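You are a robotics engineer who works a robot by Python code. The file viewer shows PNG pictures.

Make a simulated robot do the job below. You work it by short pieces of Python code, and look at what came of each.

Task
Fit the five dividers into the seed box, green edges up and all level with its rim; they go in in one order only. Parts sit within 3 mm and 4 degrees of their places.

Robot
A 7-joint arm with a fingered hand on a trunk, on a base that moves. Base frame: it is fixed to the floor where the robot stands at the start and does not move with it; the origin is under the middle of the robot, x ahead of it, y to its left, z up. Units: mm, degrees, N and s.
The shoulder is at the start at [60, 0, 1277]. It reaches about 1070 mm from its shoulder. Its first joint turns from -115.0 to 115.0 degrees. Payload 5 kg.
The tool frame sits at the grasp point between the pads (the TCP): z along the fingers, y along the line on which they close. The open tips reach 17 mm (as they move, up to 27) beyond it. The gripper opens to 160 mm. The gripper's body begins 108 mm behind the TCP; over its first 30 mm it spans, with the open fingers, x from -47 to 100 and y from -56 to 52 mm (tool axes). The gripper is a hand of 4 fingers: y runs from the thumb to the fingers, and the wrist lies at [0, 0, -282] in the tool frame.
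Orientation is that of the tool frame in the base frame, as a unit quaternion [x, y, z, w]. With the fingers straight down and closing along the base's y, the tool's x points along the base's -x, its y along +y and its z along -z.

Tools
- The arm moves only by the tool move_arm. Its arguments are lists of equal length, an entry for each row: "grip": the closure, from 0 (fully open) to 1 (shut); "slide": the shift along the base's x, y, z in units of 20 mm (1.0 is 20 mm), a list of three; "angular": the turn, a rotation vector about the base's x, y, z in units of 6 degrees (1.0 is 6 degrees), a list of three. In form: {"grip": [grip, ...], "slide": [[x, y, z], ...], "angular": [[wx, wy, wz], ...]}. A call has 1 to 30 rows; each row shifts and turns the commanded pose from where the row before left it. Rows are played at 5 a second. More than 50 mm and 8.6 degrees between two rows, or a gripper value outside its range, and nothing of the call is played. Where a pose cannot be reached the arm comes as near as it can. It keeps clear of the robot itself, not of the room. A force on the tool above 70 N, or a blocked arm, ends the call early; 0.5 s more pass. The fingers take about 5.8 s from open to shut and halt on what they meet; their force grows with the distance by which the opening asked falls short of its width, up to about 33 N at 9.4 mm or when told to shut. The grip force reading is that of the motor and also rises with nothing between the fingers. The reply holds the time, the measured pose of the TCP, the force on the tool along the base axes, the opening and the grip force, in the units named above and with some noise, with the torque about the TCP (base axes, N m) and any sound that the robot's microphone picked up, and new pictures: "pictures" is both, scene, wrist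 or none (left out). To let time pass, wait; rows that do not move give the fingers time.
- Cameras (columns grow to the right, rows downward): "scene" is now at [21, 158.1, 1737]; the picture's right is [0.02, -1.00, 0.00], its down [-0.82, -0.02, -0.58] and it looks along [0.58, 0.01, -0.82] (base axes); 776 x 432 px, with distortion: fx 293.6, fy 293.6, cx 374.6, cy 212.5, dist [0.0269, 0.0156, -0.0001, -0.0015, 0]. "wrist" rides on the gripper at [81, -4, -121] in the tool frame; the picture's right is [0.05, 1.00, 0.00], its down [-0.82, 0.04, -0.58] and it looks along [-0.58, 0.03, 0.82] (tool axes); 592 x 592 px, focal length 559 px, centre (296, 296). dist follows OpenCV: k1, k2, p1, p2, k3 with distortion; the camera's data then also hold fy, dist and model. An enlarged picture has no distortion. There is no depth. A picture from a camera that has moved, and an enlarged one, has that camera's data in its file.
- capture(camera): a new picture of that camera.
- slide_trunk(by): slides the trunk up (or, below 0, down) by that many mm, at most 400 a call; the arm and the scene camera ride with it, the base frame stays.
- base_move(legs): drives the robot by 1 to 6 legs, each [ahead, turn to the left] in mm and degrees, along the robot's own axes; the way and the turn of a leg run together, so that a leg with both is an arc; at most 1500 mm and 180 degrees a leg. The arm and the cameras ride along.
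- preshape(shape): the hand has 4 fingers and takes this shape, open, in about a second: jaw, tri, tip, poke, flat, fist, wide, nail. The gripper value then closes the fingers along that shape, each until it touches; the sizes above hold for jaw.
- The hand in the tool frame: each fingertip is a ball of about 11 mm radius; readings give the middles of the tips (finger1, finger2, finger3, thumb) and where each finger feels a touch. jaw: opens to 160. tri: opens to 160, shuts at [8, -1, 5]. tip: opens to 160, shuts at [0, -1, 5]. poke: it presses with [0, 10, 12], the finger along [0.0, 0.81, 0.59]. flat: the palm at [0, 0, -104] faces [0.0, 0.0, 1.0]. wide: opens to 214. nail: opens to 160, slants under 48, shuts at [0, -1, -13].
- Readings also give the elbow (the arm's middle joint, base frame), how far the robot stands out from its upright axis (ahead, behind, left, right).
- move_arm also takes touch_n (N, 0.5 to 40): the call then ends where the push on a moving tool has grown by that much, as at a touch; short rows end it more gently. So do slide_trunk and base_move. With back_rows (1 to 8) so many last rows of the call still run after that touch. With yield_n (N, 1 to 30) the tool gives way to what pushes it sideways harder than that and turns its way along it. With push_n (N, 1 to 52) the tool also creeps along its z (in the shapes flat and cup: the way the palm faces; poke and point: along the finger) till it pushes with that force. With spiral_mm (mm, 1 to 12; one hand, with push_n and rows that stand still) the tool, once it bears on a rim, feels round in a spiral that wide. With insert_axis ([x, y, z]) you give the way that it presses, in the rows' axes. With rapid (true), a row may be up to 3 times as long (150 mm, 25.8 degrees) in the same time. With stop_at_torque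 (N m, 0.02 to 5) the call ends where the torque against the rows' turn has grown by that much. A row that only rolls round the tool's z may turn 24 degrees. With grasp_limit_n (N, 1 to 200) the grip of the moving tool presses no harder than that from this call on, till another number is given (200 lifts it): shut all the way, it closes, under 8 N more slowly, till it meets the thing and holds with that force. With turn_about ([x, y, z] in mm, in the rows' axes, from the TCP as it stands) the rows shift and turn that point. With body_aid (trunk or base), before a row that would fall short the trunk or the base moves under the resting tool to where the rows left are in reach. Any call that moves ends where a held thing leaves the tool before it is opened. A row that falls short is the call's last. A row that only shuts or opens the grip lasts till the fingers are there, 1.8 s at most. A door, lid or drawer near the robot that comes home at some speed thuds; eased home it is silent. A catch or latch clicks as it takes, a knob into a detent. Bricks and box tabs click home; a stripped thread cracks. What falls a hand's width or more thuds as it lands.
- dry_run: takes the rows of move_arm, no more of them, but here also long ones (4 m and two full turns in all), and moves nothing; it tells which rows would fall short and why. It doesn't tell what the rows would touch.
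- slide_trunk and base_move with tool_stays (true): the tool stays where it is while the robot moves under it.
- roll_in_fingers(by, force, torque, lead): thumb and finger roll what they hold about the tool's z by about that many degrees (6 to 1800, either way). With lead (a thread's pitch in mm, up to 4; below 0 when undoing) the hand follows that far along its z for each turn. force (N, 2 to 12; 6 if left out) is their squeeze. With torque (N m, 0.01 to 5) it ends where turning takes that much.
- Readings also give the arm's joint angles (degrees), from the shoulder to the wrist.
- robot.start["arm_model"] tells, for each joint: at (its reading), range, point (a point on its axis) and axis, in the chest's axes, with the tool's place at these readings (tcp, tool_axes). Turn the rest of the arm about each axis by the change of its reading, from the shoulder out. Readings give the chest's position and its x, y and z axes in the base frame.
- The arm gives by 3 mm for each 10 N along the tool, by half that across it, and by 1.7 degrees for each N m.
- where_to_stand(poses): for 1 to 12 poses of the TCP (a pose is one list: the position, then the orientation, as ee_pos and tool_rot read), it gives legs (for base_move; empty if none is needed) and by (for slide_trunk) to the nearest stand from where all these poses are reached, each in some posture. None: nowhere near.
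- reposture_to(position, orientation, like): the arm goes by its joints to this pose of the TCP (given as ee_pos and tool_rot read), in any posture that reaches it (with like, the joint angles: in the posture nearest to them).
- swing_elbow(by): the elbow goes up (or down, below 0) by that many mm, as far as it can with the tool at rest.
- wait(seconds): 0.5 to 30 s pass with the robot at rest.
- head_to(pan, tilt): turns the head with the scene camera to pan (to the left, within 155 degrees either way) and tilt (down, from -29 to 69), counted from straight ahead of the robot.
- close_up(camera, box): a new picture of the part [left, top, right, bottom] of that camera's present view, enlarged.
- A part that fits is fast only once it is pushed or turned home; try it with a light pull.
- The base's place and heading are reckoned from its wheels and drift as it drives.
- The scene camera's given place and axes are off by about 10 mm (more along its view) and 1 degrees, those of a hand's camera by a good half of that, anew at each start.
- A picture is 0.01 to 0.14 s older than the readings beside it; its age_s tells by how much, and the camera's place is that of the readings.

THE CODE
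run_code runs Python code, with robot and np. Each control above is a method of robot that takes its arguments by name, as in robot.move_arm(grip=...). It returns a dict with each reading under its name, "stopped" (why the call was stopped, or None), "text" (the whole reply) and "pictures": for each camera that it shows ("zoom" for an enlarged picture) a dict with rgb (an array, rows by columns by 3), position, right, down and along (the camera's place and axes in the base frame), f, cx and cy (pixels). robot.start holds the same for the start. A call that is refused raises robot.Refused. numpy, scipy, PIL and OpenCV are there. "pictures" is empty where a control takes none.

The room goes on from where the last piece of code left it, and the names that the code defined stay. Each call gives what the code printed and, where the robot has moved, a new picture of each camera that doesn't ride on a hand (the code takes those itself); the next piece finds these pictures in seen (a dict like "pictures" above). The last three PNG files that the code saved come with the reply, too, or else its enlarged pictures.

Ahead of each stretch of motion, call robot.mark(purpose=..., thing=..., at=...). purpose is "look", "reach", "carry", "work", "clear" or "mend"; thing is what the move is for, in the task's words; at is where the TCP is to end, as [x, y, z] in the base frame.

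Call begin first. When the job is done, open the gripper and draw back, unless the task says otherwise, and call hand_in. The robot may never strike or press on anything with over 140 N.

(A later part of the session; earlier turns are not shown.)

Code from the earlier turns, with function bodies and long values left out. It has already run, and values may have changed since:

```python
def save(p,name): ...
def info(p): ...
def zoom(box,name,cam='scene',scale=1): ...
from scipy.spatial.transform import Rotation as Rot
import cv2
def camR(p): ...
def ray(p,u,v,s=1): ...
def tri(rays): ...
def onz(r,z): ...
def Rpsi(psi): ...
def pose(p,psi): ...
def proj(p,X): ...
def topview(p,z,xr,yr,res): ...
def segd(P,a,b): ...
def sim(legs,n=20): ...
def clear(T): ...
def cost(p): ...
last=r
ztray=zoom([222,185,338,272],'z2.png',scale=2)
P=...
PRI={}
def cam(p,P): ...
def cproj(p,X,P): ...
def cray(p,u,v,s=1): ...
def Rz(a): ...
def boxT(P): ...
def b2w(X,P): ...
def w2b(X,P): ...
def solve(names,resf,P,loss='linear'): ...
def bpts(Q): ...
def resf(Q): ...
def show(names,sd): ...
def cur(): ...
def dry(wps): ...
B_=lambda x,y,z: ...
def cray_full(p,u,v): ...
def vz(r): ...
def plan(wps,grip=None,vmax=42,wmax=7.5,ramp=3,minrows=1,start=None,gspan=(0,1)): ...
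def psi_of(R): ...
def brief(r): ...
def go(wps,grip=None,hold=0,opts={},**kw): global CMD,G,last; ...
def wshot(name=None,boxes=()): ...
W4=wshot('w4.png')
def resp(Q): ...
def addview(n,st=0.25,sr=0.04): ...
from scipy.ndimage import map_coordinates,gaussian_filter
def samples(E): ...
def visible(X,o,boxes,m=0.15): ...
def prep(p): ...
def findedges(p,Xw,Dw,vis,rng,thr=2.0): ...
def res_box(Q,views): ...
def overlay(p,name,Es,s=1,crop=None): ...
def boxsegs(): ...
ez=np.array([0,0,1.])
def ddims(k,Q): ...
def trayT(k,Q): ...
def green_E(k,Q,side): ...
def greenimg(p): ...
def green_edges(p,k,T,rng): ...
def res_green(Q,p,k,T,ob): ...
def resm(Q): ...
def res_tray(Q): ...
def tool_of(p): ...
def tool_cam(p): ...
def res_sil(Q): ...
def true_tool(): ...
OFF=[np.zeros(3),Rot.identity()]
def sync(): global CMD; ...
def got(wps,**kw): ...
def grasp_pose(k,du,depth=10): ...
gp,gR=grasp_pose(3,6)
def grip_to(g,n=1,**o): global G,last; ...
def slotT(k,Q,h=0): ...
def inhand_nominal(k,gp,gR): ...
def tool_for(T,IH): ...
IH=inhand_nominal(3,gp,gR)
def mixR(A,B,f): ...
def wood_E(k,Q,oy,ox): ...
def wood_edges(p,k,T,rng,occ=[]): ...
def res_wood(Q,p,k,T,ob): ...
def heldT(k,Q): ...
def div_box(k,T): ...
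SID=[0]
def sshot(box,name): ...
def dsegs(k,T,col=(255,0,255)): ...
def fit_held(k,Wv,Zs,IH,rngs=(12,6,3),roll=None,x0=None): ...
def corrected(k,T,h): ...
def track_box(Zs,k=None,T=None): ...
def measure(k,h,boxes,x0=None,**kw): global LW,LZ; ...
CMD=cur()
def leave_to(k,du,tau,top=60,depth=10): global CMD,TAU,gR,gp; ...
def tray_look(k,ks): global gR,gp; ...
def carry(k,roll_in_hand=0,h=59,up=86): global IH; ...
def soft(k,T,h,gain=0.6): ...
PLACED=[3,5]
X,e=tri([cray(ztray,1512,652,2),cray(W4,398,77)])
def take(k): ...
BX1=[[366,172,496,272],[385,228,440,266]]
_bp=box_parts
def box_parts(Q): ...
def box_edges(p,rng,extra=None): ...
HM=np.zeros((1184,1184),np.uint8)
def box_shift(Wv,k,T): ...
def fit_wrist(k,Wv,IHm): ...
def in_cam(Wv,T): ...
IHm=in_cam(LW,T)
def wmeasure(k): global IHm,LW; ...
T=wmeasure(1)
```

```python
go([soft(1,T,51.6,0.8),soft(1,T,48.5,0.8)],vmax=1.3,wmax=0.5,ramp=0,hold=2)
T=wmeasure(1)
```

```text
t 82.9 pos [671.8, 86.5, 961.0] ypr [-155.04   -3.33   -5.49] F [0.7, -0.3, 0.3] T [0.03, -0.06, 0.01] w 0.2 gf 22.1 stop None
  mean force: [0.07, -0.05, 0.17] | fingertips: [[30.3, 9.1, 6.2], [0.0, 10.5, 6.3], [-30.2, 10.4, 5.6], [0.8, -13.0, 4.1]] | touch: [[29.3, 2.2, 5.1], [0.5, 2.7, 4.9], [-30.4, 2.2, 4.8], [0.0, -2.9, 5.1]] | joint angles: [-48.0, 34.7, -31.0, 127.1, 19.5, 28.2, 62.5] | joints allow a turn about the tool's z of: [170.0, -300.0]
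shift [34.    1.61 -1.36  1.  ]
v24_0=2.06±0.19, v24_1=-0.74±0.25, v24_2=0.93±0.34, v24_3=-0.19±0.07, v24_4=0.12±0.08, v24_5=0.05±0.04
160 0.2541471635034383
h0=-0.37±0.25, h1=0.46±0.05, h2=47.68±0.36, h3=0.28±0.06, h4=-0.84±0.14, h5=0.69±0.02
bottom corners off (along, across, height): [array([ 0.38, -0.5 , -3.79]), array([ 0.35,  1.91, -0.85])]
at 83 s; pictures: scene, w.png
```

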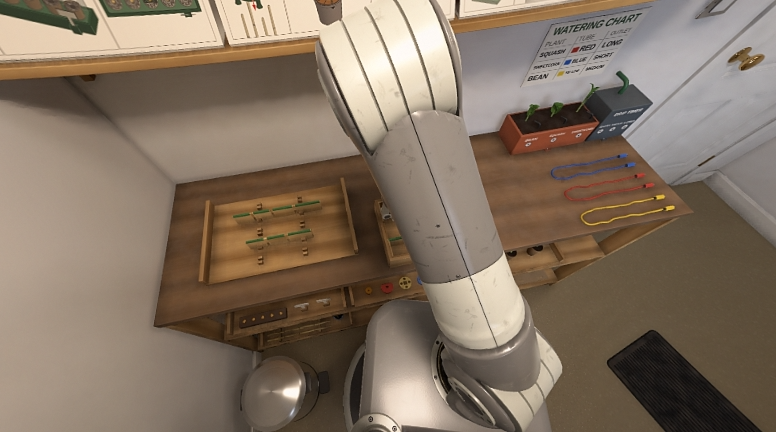

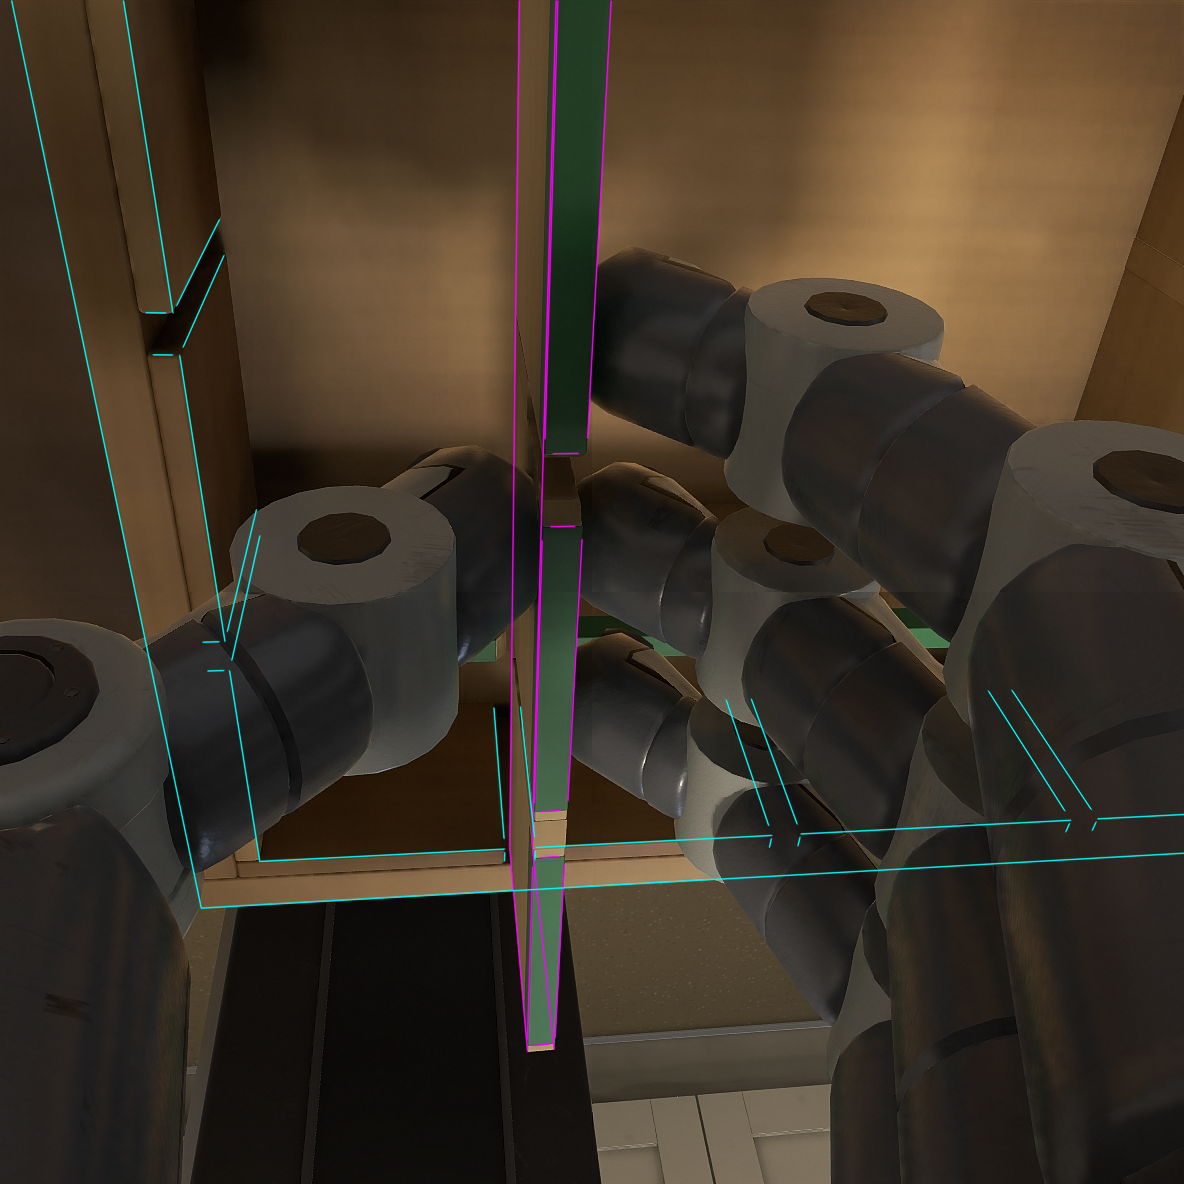

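```python
def swing(k,T,dz=0,gain=1.0):
    # only yaw and sideways shift, so that the bottom edge lies over the grooves
    Rs,ts=slotT(k,P);c=Rs.T@(T[0]@[0,0,-50]+T[1]-ts)
    return CMD[0]-gain*Rs@[c[0]*.5,c[1],0]+dz*ez,Rot.from_euler('z',-gain*P['h5'],degrees=True)*CMD[1]
go([swing(1,T)],vmax=0.6,wmax=0.4,ramp=0,hold=2)
T=wmeasure(1)
```

```text
t 83.9 pos [673.7, 84.4, 960.9] ypr [-155.76   -3.3    -5.51] F [-0.3, 1.0, -0.2] T [0.01, 0.02, 0.05] w 0.2 gf 22.1 stop None
  mean force: [-0.18, 0.41, -0.09] | fingertips: [[30.3, 9.1, 6.2], [0.0, 10.5, 6.3], [-30.2, 10.4, 5.6], [0.8, -13.0, 4.1]] | touch: [[30.0, 1.0, 4.7], [-0.7, 1.4, 5.2], [-29.2, 2.3, 4.3], [0.0, -2.7, 5.0]] | joint angles: [-47.9, 34.8, -31.2, 127.0, 19.7, 28.3, 62.9] | joints allow a turn about the tool's z of: [170.0, -300.0]
shift [36.1   0.95 -1.03  1.  ]
v25_0=0.80±0.18, v25_1=-0.12±0.26, v25_2=-0.22±0.34, v25_3=-0.23±0.07, v25_4=0.10±0.08, v25_5=0.04±0.04
167 0.252928503800853
h0=-0.11±0.25, h1=-0.88±0.05, h2=47.49±0.36, h3=0.48±0.06, h4=-0.78±0.14, h5=0.01±0.02
bottom corners off (along, across, height): [array([ 0.58, -0.48, -3.88]), array([ 0.56, -0.45, -1.14])]
at 84 s; pictures: scene, w.png
```

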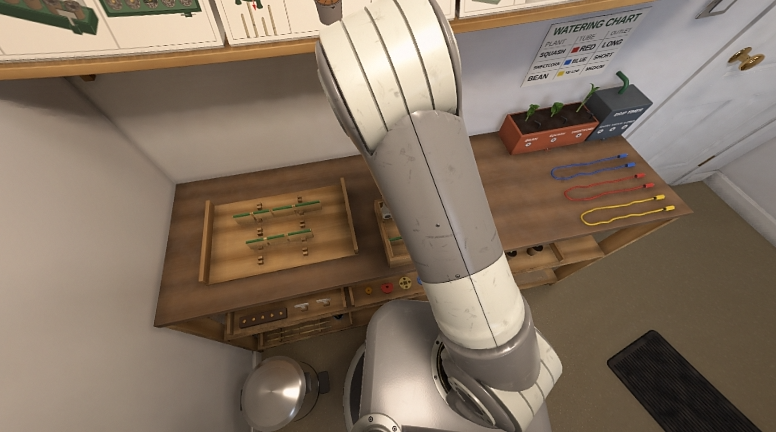

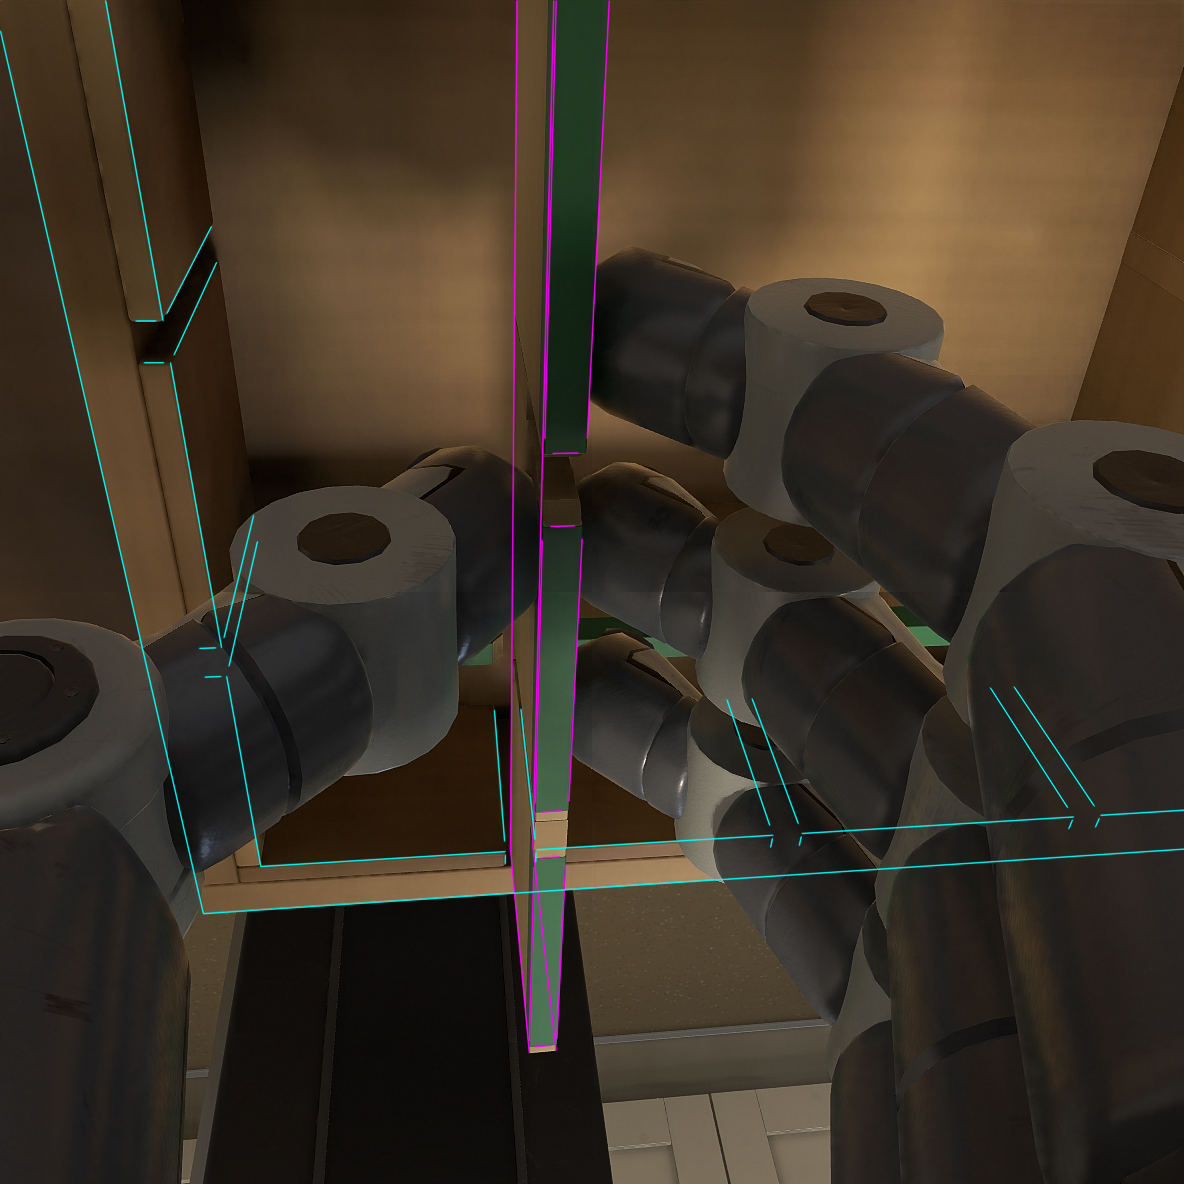

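```python
go([soft(1,T,44,0.8),soft(1,T,-2,0.8)],vmax=3.5,wmax=0.8,ramp=2,opts=dict(touch_n=6))
T=wmeasure(1)
```

```text
t 87.5 pos [671.8, 86.5, 912.3] ypr [-155.76   -2.86   -6.19] F [-1.1, -1.2, 3.7] T [-0.02, 0.04, 0.05] w 0.3 gf 22.3 stop None
  fingertips: [[30.3, 9.1, 6.2], [0.0, 10.5, 6.3], [-30.2, 10.4, 5.6], [0.8, -13.0, 4.1]] | touch: [[29.7, 1.5, 4.3], [-0.1, 1.5, 4.9], [-29.8, 2.2, 4.6], [-0.3, -3.4, 5.3]] | joint angles: [-43.8, 41.4, -25.7, 125.2, 24.8, 22.9, 62.1] | joints allow a turn about the tool's z of: [160.0, -310.0]
shift [32.99  0.29 -0.04  0.  ]
v26_0=0.26±0.11, v26_1=0.35±0.19, v26_2=0.43±0.36, v26_3=-0.06±0.06, v26_4=-0.07±0.08, v26_5=0.10±0.04
127 0.31192690453818994
h0=0.19±0.24, h1=0.98±0.05, h2=-0.24±0.35, h3=-0.19±0.07, h4=0.09±0.14, h5=0.05±0.03
bottom corners off (along, across, height): [array([  0.12,   0.73, -50.09]), array([  0.12,   0.91, -50.4 ])]
at 88 s; pictures: scene, w.png
```

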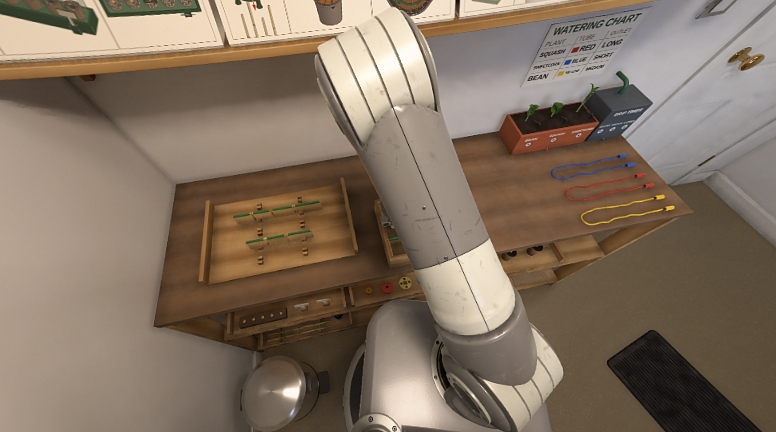

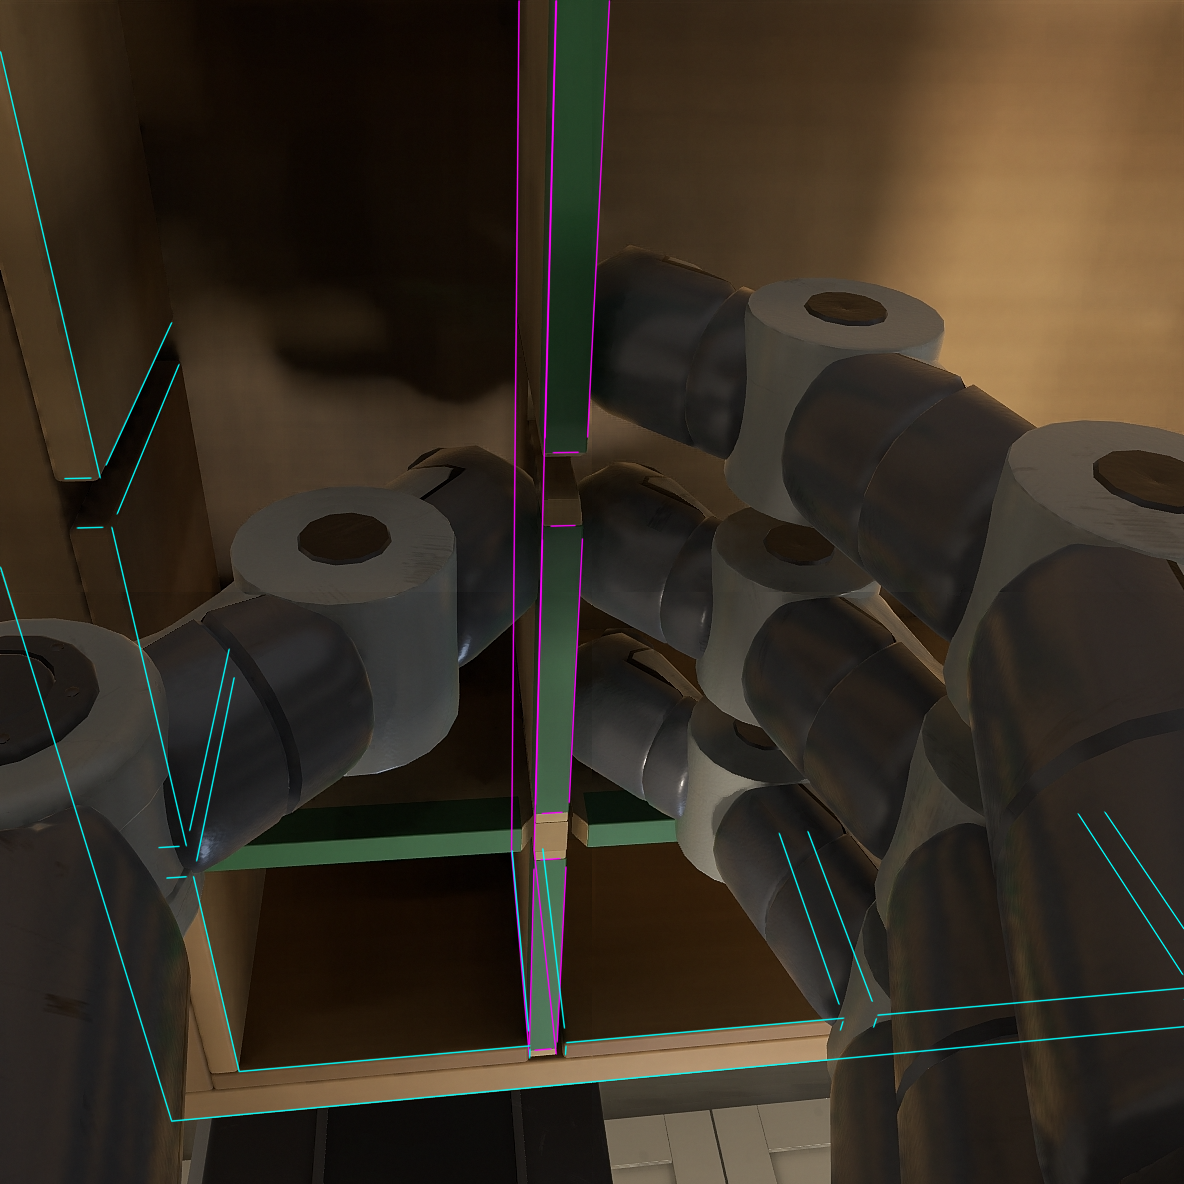

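```python
leave_to(2,-2,-6.5);PLACED=[3,5,1]
Wv=tray_look(2,[2,4])
z=sshot([368,180,490,270],'z1.png')
```

```text
t 88.9 pos [671.7, 86.7, 912.2] ypr [-155.76   -2.86   -6.19] F [0.5, 0.9, 0.2] T [-0.02, -0.03, 0.02] w 13.7 gf 0.0 stop None
  mean force: [0.03, -0.15, 0.85] | fingertips: [[29.8, 17.1, 5.9], [0.2, 16.2, 5.8], [-29.3, 16.6, 6.2], [-0.1, -19.5, 4.3]] | joint angles: [-43.8, 41.3, -25.7, 125.2, 24.9, 22.8, 62.1] | joints allow a turn about the tool's z of: [160.0, -310.0]
t 90.0 pos [672.6, 85.3, 943.3] ypr [-155.87   -2.94   -6.06] F [0.7, 0.3, -0.1] T [0.01, 0.02, -0.01] w 14.1 gf 0.1 stop None
  fingertips: [[29.8, 17.1, 5.9], [0.2, 16.2, 5.8], [-29.3, 16.6, 6.2], [-0.8, -19.8, 3.4]] | joint angles: [-46.9, 37.5, -29.6, 126.0, 21.3, 27.0, 62.8] | joints allow a turn about the tool's z of: [160.0, -310.0]
t 93.8 pos [636.3, 490.0, 943.6] ypr [-64.8   -6.43   2.85] F [-0.6, 0.1, 0.0] T [0.0, -0.03, 0.0] w 14.1 gf 0.0 stop None
  fingertips: [[29.8, 17.1, 5.9], [0.2, 16.2, 5.8], [-29.3, 16.6, 6.2], [-0.8, -19.8, 3.4]] | joint angles: [-57.9, 54.0, -8.0, 81.2, -8.3, 45.9, 21.6] | joints allow a turn about the tool's z of: [200.0, -220.0]
v27_0=0.80±0.33, v27_1=-0.24±0.23, v27_2=-0.62±0.44, v27_3=0.06±0.11, v27_4=-0.04±0.12, v27_5=-0.02±0.03
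{2: (75, 0.19)}
cmd-true [0.53 1.16 1.21] [-0.26  0.51 -0.19]
at 94 s; pictures: scene, w.png, z1.png
```

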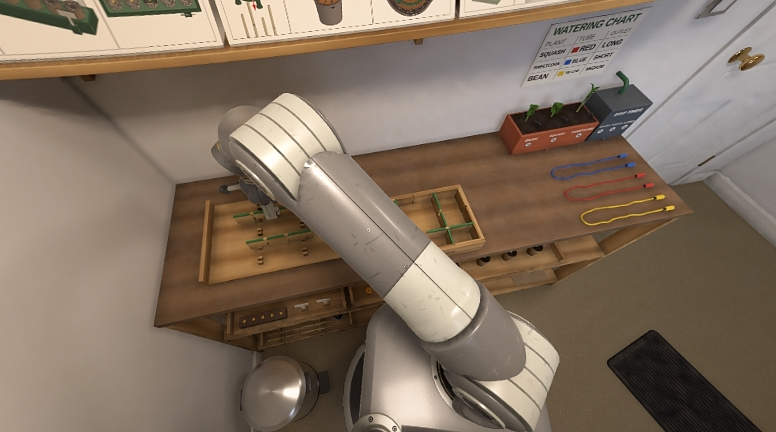

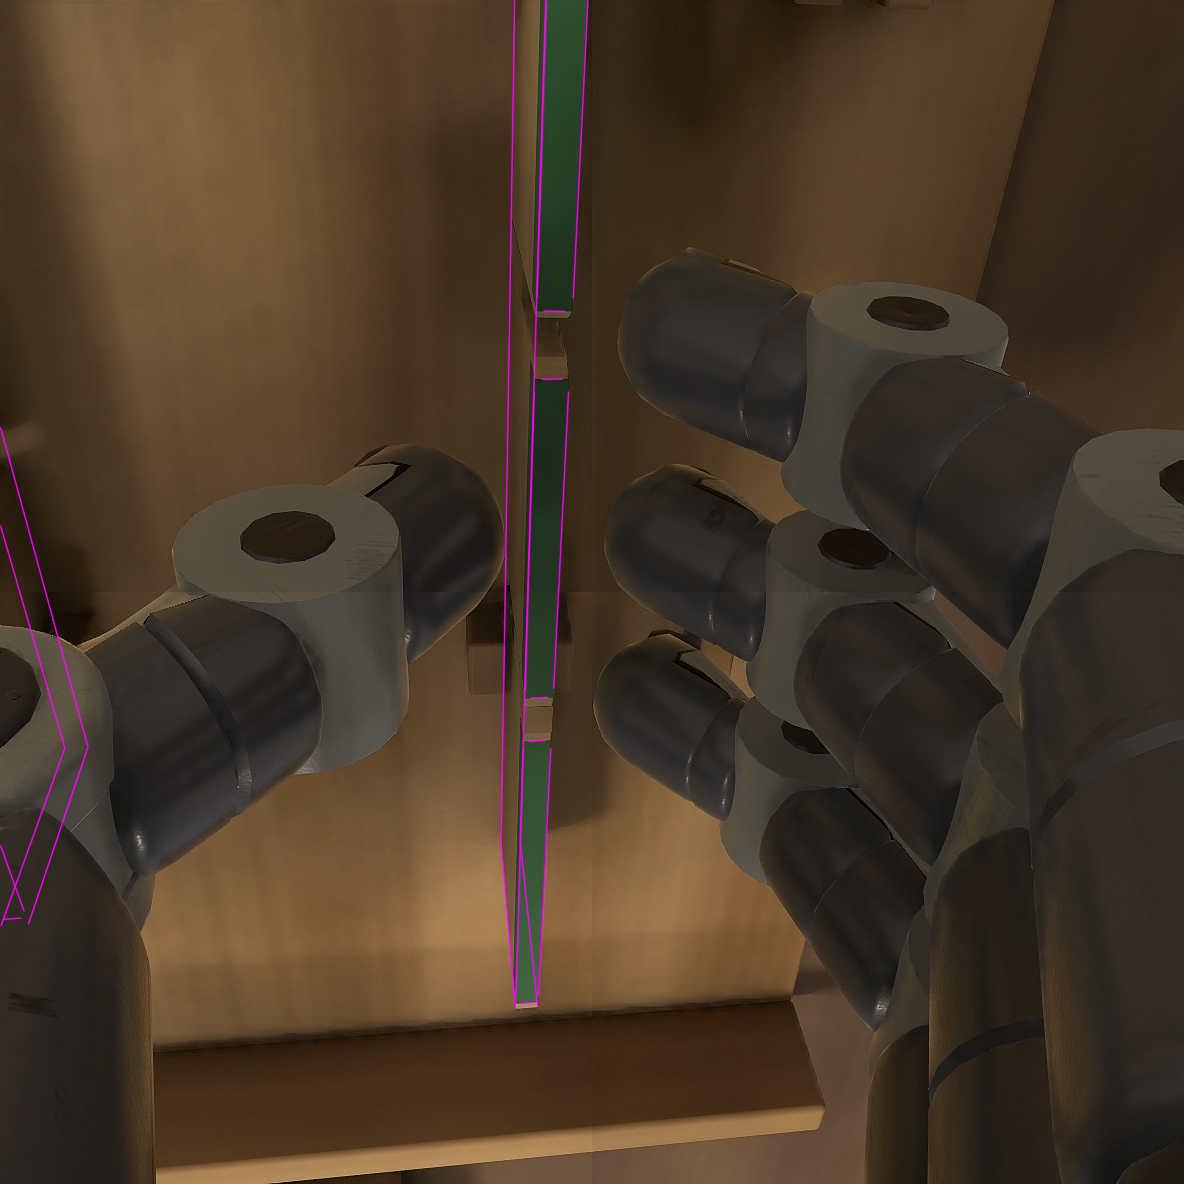

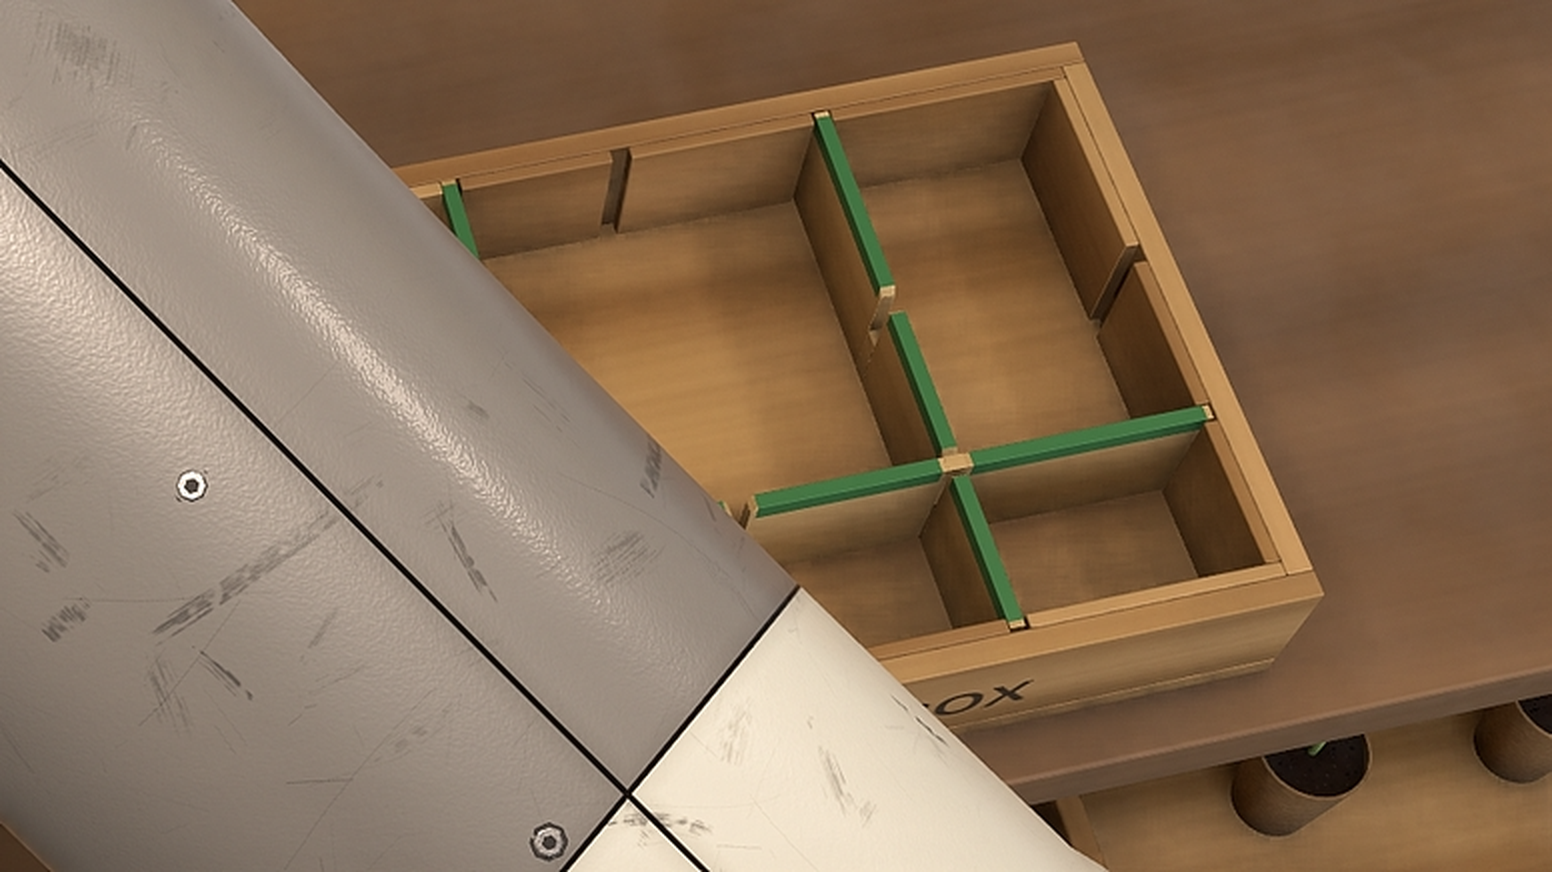

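```python
track_box([z])
OFF[0]=OFF[0]*.4;OFF[1]=Rot.from_rotvec(OFF[1].as_rotvec()*.4)
BX2=[[366,172,496,272],[370,203,420,237],[434,190,484,224]]
if take(2):
    carry(2,h=58,up=78)
    LW=wshot();R,t=tool_cam(LW);IHm=in_cam(LW,(R@IH[0],R@IH[1]+t));T=fit_wrist(2,LW,IHm)
    x0=[P[f'h{i}'] for i in range(6)]
    SID[0]+=1;Zs=[sshot(b,None) for b in BX2];T=fit_held(2,LW,Zs,IH,x0=np.array(x0),roll=x0[3])
    overlay(LW,'w.png',[dsegs(2,T),boxsegs()])
    for i,z in enumerate(Zs[1:]): overlay(z,f'z{i+1}.png',[dsegs(2,T),boxsegs()],s=2)
```

```text
box 700.12 8.01 -65.10 0.02442783427741621
t 95.5 pos [636.4, 491.9, 909.5] ypr [-64.92  -5.79   2.7 ] F [0.8, -0.4, -0.3] T [-0.04, 0.03, 0.0] w 14.1 gf 0.1 stop None
  fingertips: [[29.8, 17.1, 5.9], [0.2, 16.2, 5.8], [-29.3, 16.6, 6.2], [-0.8, -19.8, 3.4]] | joint angles: [-57.1, 58.1, -7.3, 79.0, -7.5, 44.2, 21.9] | joints allow a turn about the tool's z of: [200.0, -220.0]
t 97.0 pos [636.7, 490.7, 908.1] ypr [-64.92  -5.79   2.7 ] F [0.3, -0.5, -0.3] T [0.01, 0.03, 0.02] w 0.9 gf 22.5 stop None
  mean force: [-0.07, 0.11, 0.39] | fingertips: [[29.9, 10.3, 6.6], [-0.4, 9.8, 6.3], [-30.6, 9.0, 5.5], [-0.1, -12.8, 4.7]] | touch: [[30.4, 1.2, 5.3], [0.3, 2.2, 4.6], [-29.8, 1.0, 5.5], [1.1, -3.6, 4.5]] | joint angles: [-57.1, 58.0, -7.3, 79.1, -7.5, 44.0, 21.9] | joints allow a turn about the tool's z of: [200.0, -220.0]
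t 98.0 pos [637.5, 491.3, 929.2] ypr [-64.92  -5.79   2.7 ] F [0.0, 0.4, -0.9] T [0.01, -0.03, -0.01] w 0.9 gf 21.9 stop None
  fingertips: [[29.9, 10.3, 6.6], [-0.4, 9.8, 6.3], [-30.6, 9.0, 5.5], [-0.1, -12.8, 4.7]] | touch: [[29.8, 1.9, 4.9], [0.7, 1.9, 5.3], [-29.5, 0.9, 5.1], [0.1, -3.1, 4.8]] | joint angles: [-57.3, 55.7, -7.5, 80.0, -8.1, 45.8, 21.4] | joints allow a turn about the tool's z of: [200.0, -220.0]
t 102.2 pos [718.9, 19.2, 970.4] ypr [-64.81  -6.11   2.78] F [-0.2, 0.6, -1.5] T [0.04, 0.0, -0.01] w 0.9 gf 22.0 stop None
  mean force: [-0.2, 0.04, -0.95] | fingertips: [[29.9, 10.3, 6.6], [-0.4, 9.8, 6.3], [-30.6, 9.0, 5.5], [-0.1, -12.8, 4.7]] | touch: [[30.1, 1.3, 5.1], [-0.6, 2.3, 4.2], [-30.1, 1.1, 4.6], [0.5, -3.0, 4.5]] | joint angles: [-4.4, 28.8, 0.3, 128.2, -0.5, 19.2, -21.5] | joints allow a turn about the tool's z of: [270.0, -200.0]
shift [36.97  1.28  0.62  0.  ]
v28_0=1.34±0.23, v28_1=0.76±0.32, v28_2=-0.02±0.29, v28_3=-0.01±0.08, v28_4=0.02±0.05, v28_5=-0.04±0.05
177 0.25120328555842586
h0=0.46±0.31, h1=0.52±0.07, h2=61.69±0.51, h3=-0.68±0.07, h4=1.34±0.28, h5=-0.50±0.04
bottom corners off (along, across, height): [array([-0.67,  1.18, 14.98]), array([-0.76, -1.31,  8.43])]
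h0=0.76±0.06, h1=0.46±0.11, h2=61.41±0.17, h3=-0.64±0.05, h4=-0.07±0.05, h5=-0.63±0.03, v28_0=1.02±0.15, v28_1=0.77±0.16, v28_2=-0.16±0.16, v28_3=-0.02±0.04, v28_4=-0.07±0.03, v28_5=-0.01±0.03, s12_0=0.13±0.27, s12_1=-0.12±0.30, s12_2=0.31±0.22, s12_3=0.01±0.02, s12_4=0.02±0.02, s12_5=-0.02±0.01
[(169, 65, 33), (635, 77, 57), (96, 55, 33), (99, 21, 24)] med 0.23442207140931165
bottom corners off (along, across, height): [array([ 0.82,  1.45, 11.25]), array([ 0.8 , -1.65, 11.59])]
at 102 s; pictures: scene, w.png, z1.png, z2.png
```

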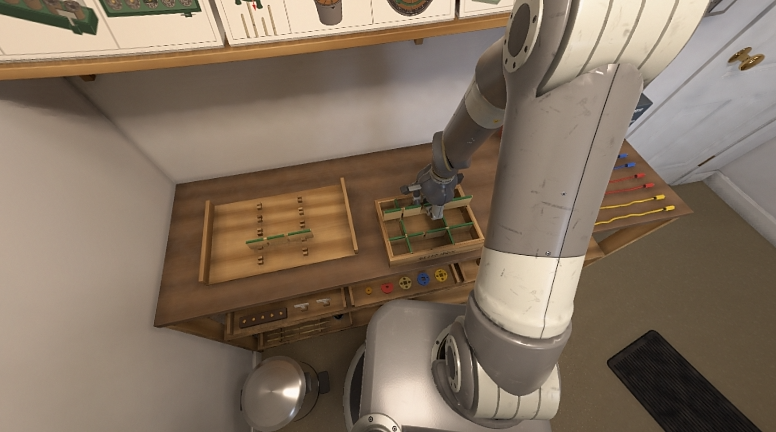

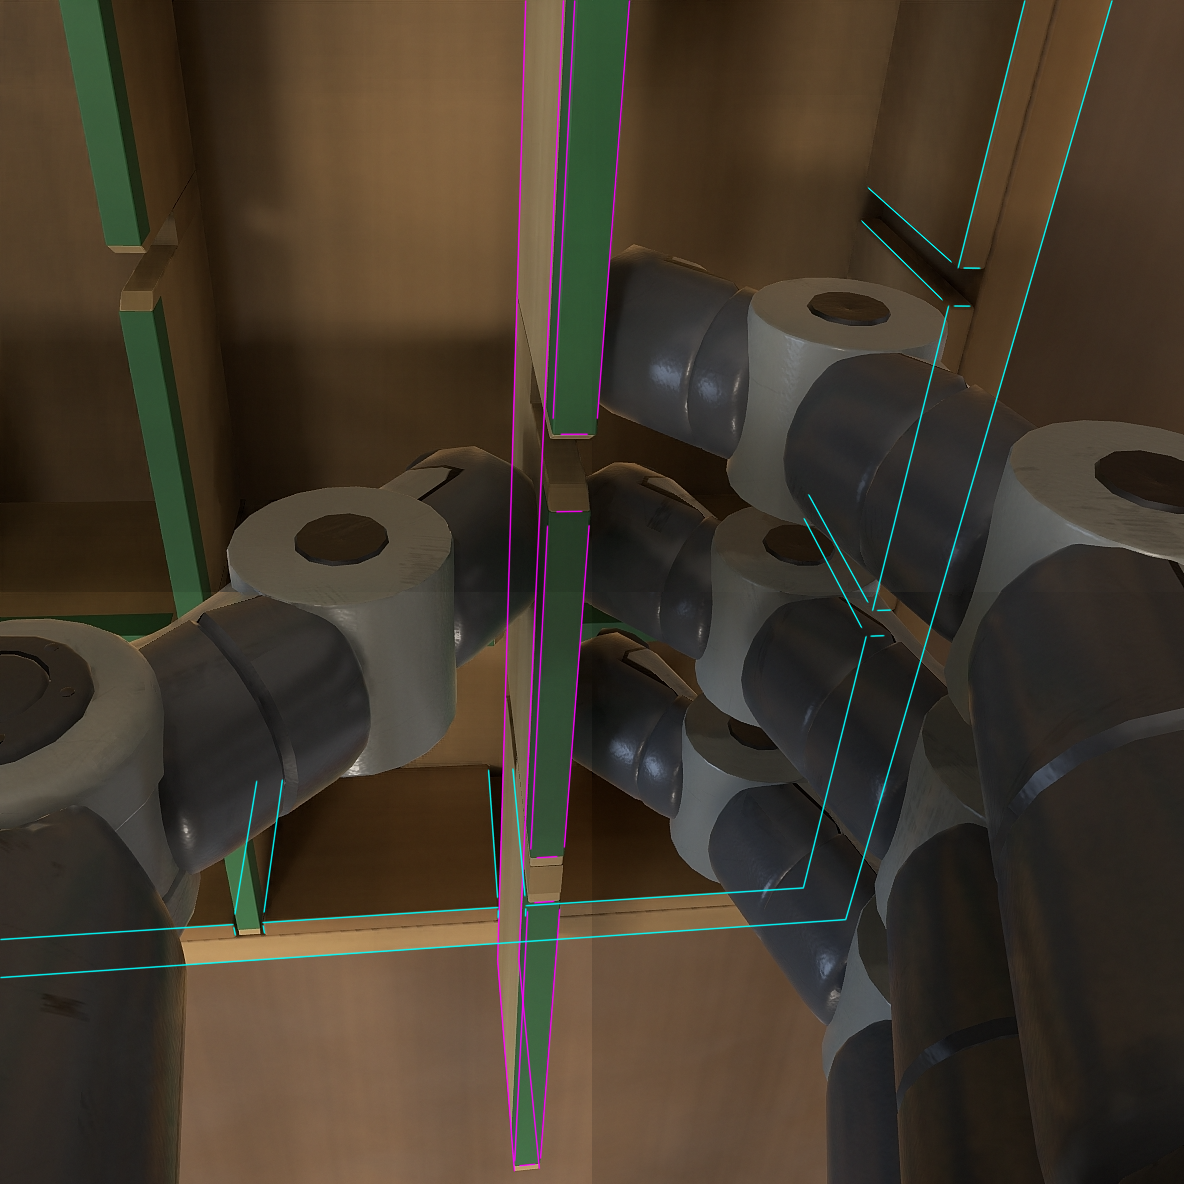

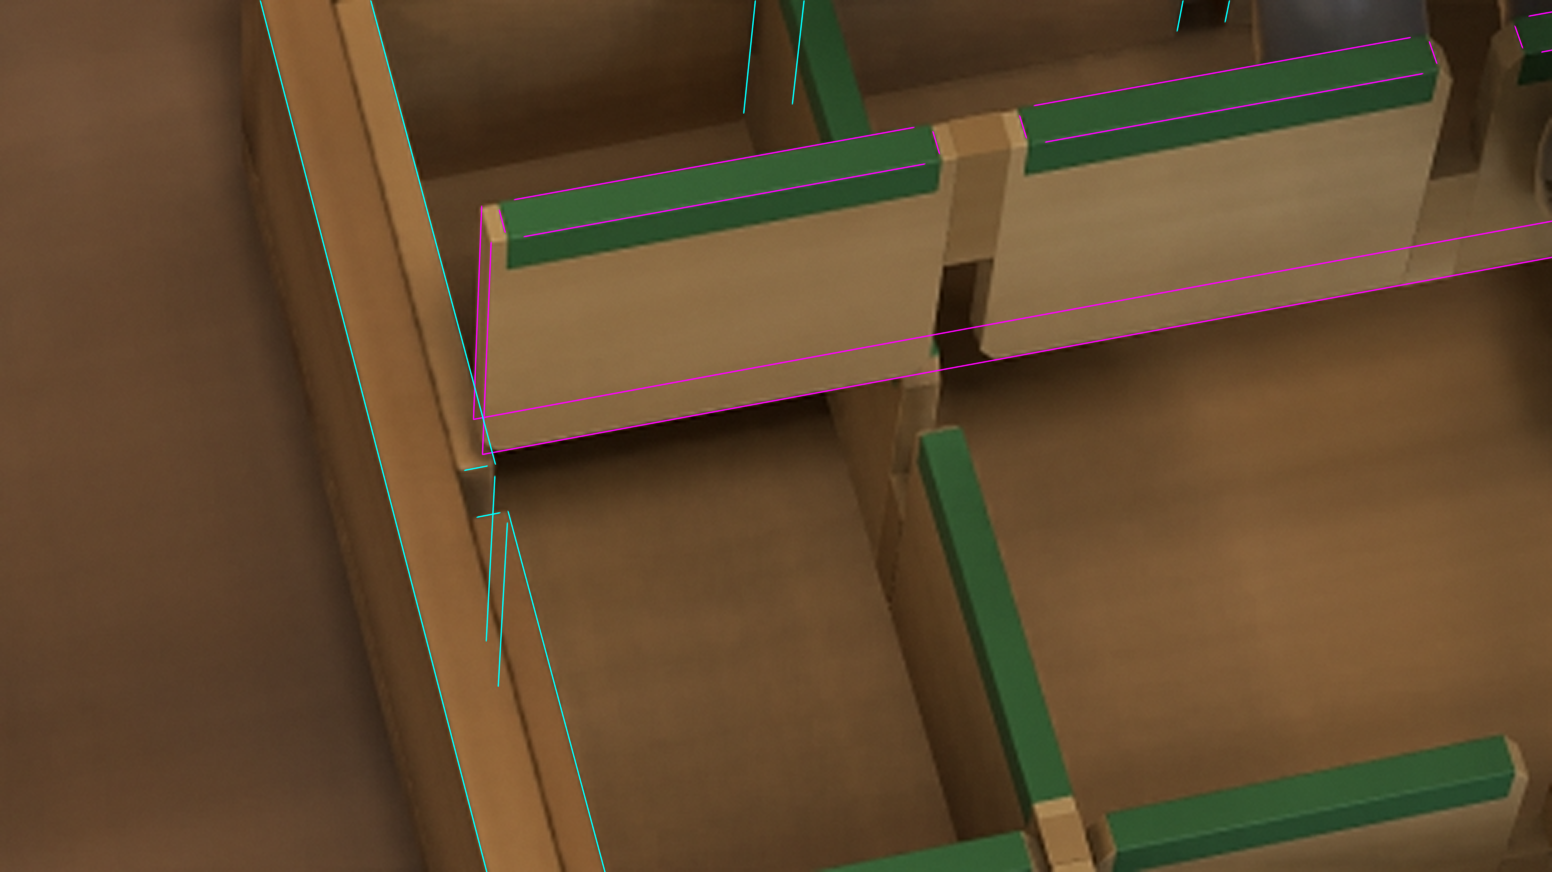

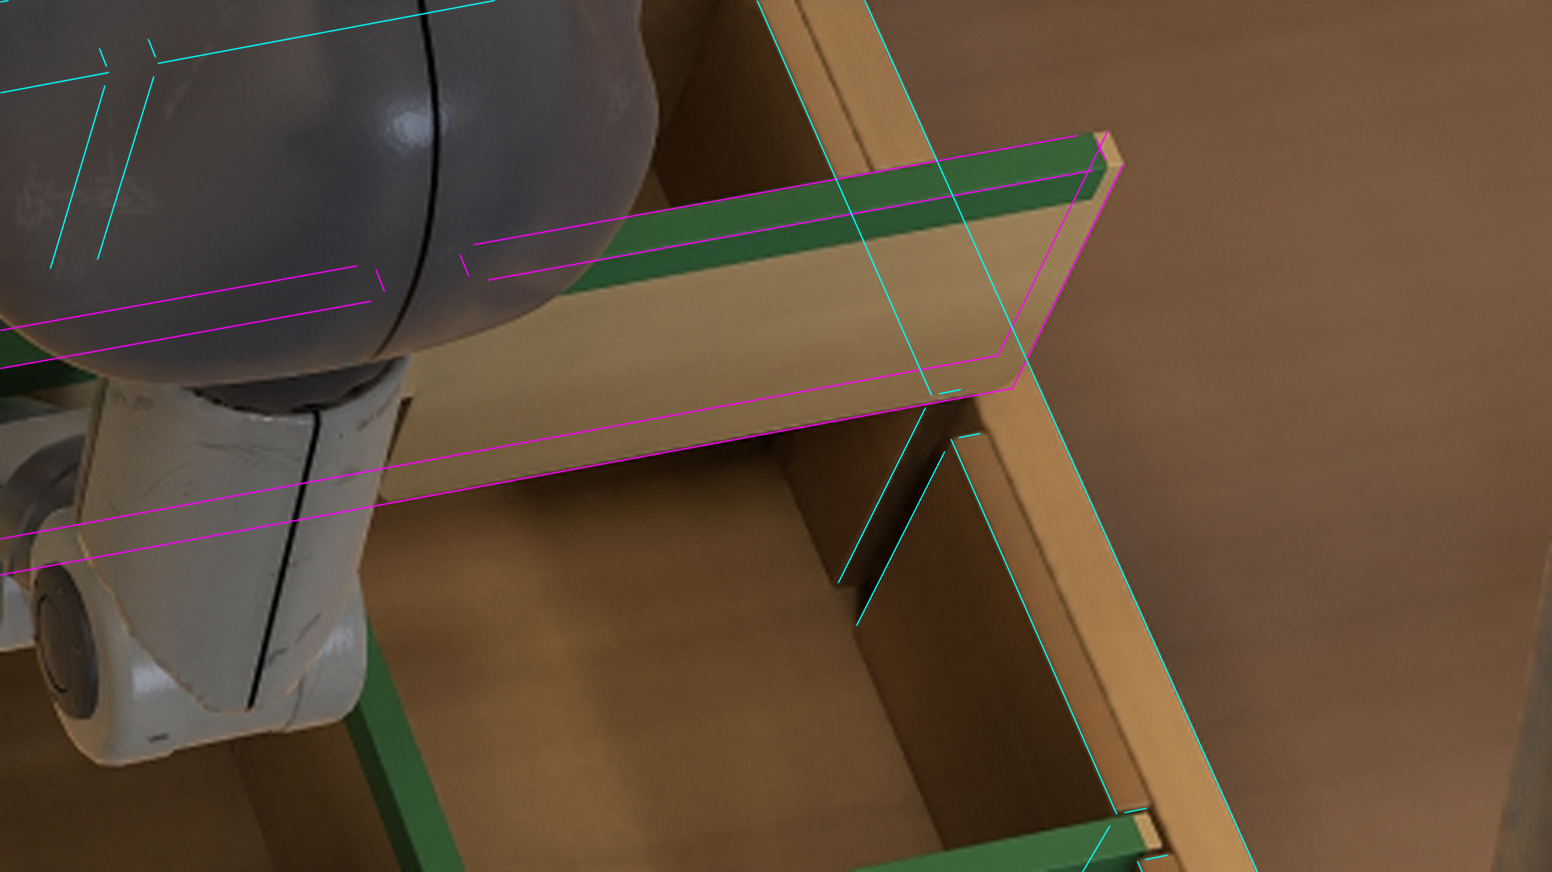

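```python
IHm=in_cam(LW,T)
def both(k,BX):
    global LW,IHm
    import io,contextlib
    LW=wshot();SID[0]+=1;Zs=[sshot(b,None) for b in BX]
    with contextlib.redirect_stdout(io.StringIO()): T=fit_wrist(k,LW,IHm)
    o,R,f=cam(LW,P);Rs,ts=slotT(k,P);x0=np.array([P[f'h{i}'] for i in range(6)])
    x0[4]=(x0[4]+Rot.from_matrix(Rs.T@R@IHm[0]).as_rotvec(degrees=True)[1])/2
    T=fit_held(k,LW,Zs,IH,x0=x0,roll=x0[3]);IHm=in_cam(LW,T)
    overlay(LW,'w.png',[dsegs(k,T),boxsegs()])
    for i,z in enumerate(Zs[1:]): overlay(z,f'z{i+1}.png',[dsegs(k,T),boxsegs()],s=1)
    return T
go([soft(2,T,57,0.85),soft(2,T,53.3,0.85)],vmax=3,wmax=1,ramp=1,hold=1)
T=both(2,BX2)
```

```text
t 103.4 pos [716.9, 19.4, 959.2] ypr [-64.36  -6.4    3.29] F [0.0, -0.1, -0.5] T [0.0, 0.01, -0.02] w 0.9 gf 22.7 stop None
  fingertips: [[29.9, 10.3, 6.6], [-0.4, 9.8, 6.3], [-30.6, 9.0, 5.5], [-0.1, -12.8, 4.7]] | touch: [[30.2, 1.9, 5.3], [0.7, 1.8, 5.4], [-30.3, 0.2, 5.9], [0.1, -2.7, 5.5]] | joint angles: [-3.1, 30.1, 1.5, 128.5, 0.4, 16.7, -22.0] | joints allow a turn about the tool's z of: [270.0, -210.0]
h0=-0.93±0.06, h1=0.02±0.10, h2=51.17±0.18, h3=-0.10±0.05, h4=0.22±0.06, h5=-0.12±0.03, v29_0=-0.20±0.14, v29_1=0.01±0.16, v29_2=0.97±0.16, v29_3=-0.08±0.04, v29_4=-0.03±0.03, v29_5=-0.08±0.03, s13_0=-0.09±0.27, s13_1=0.05±0.30, s13_2=0.45±0.23, s13_3=0.00±0.02, s13_4=0.02±0.02, s13_5=-0.03±0.01
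[(172, 65, 33), (593, 76, 56), (86, 56, 34), (99, 20, 23)] med 0.23985990981258082
bottom corners off (along, across, height): [array([-1.12,  0.22,  1.72]), array([-1.12, -0.36,  0.63])]
at 103 s; pictures: scene, w.png, z1.png, z2.png
```

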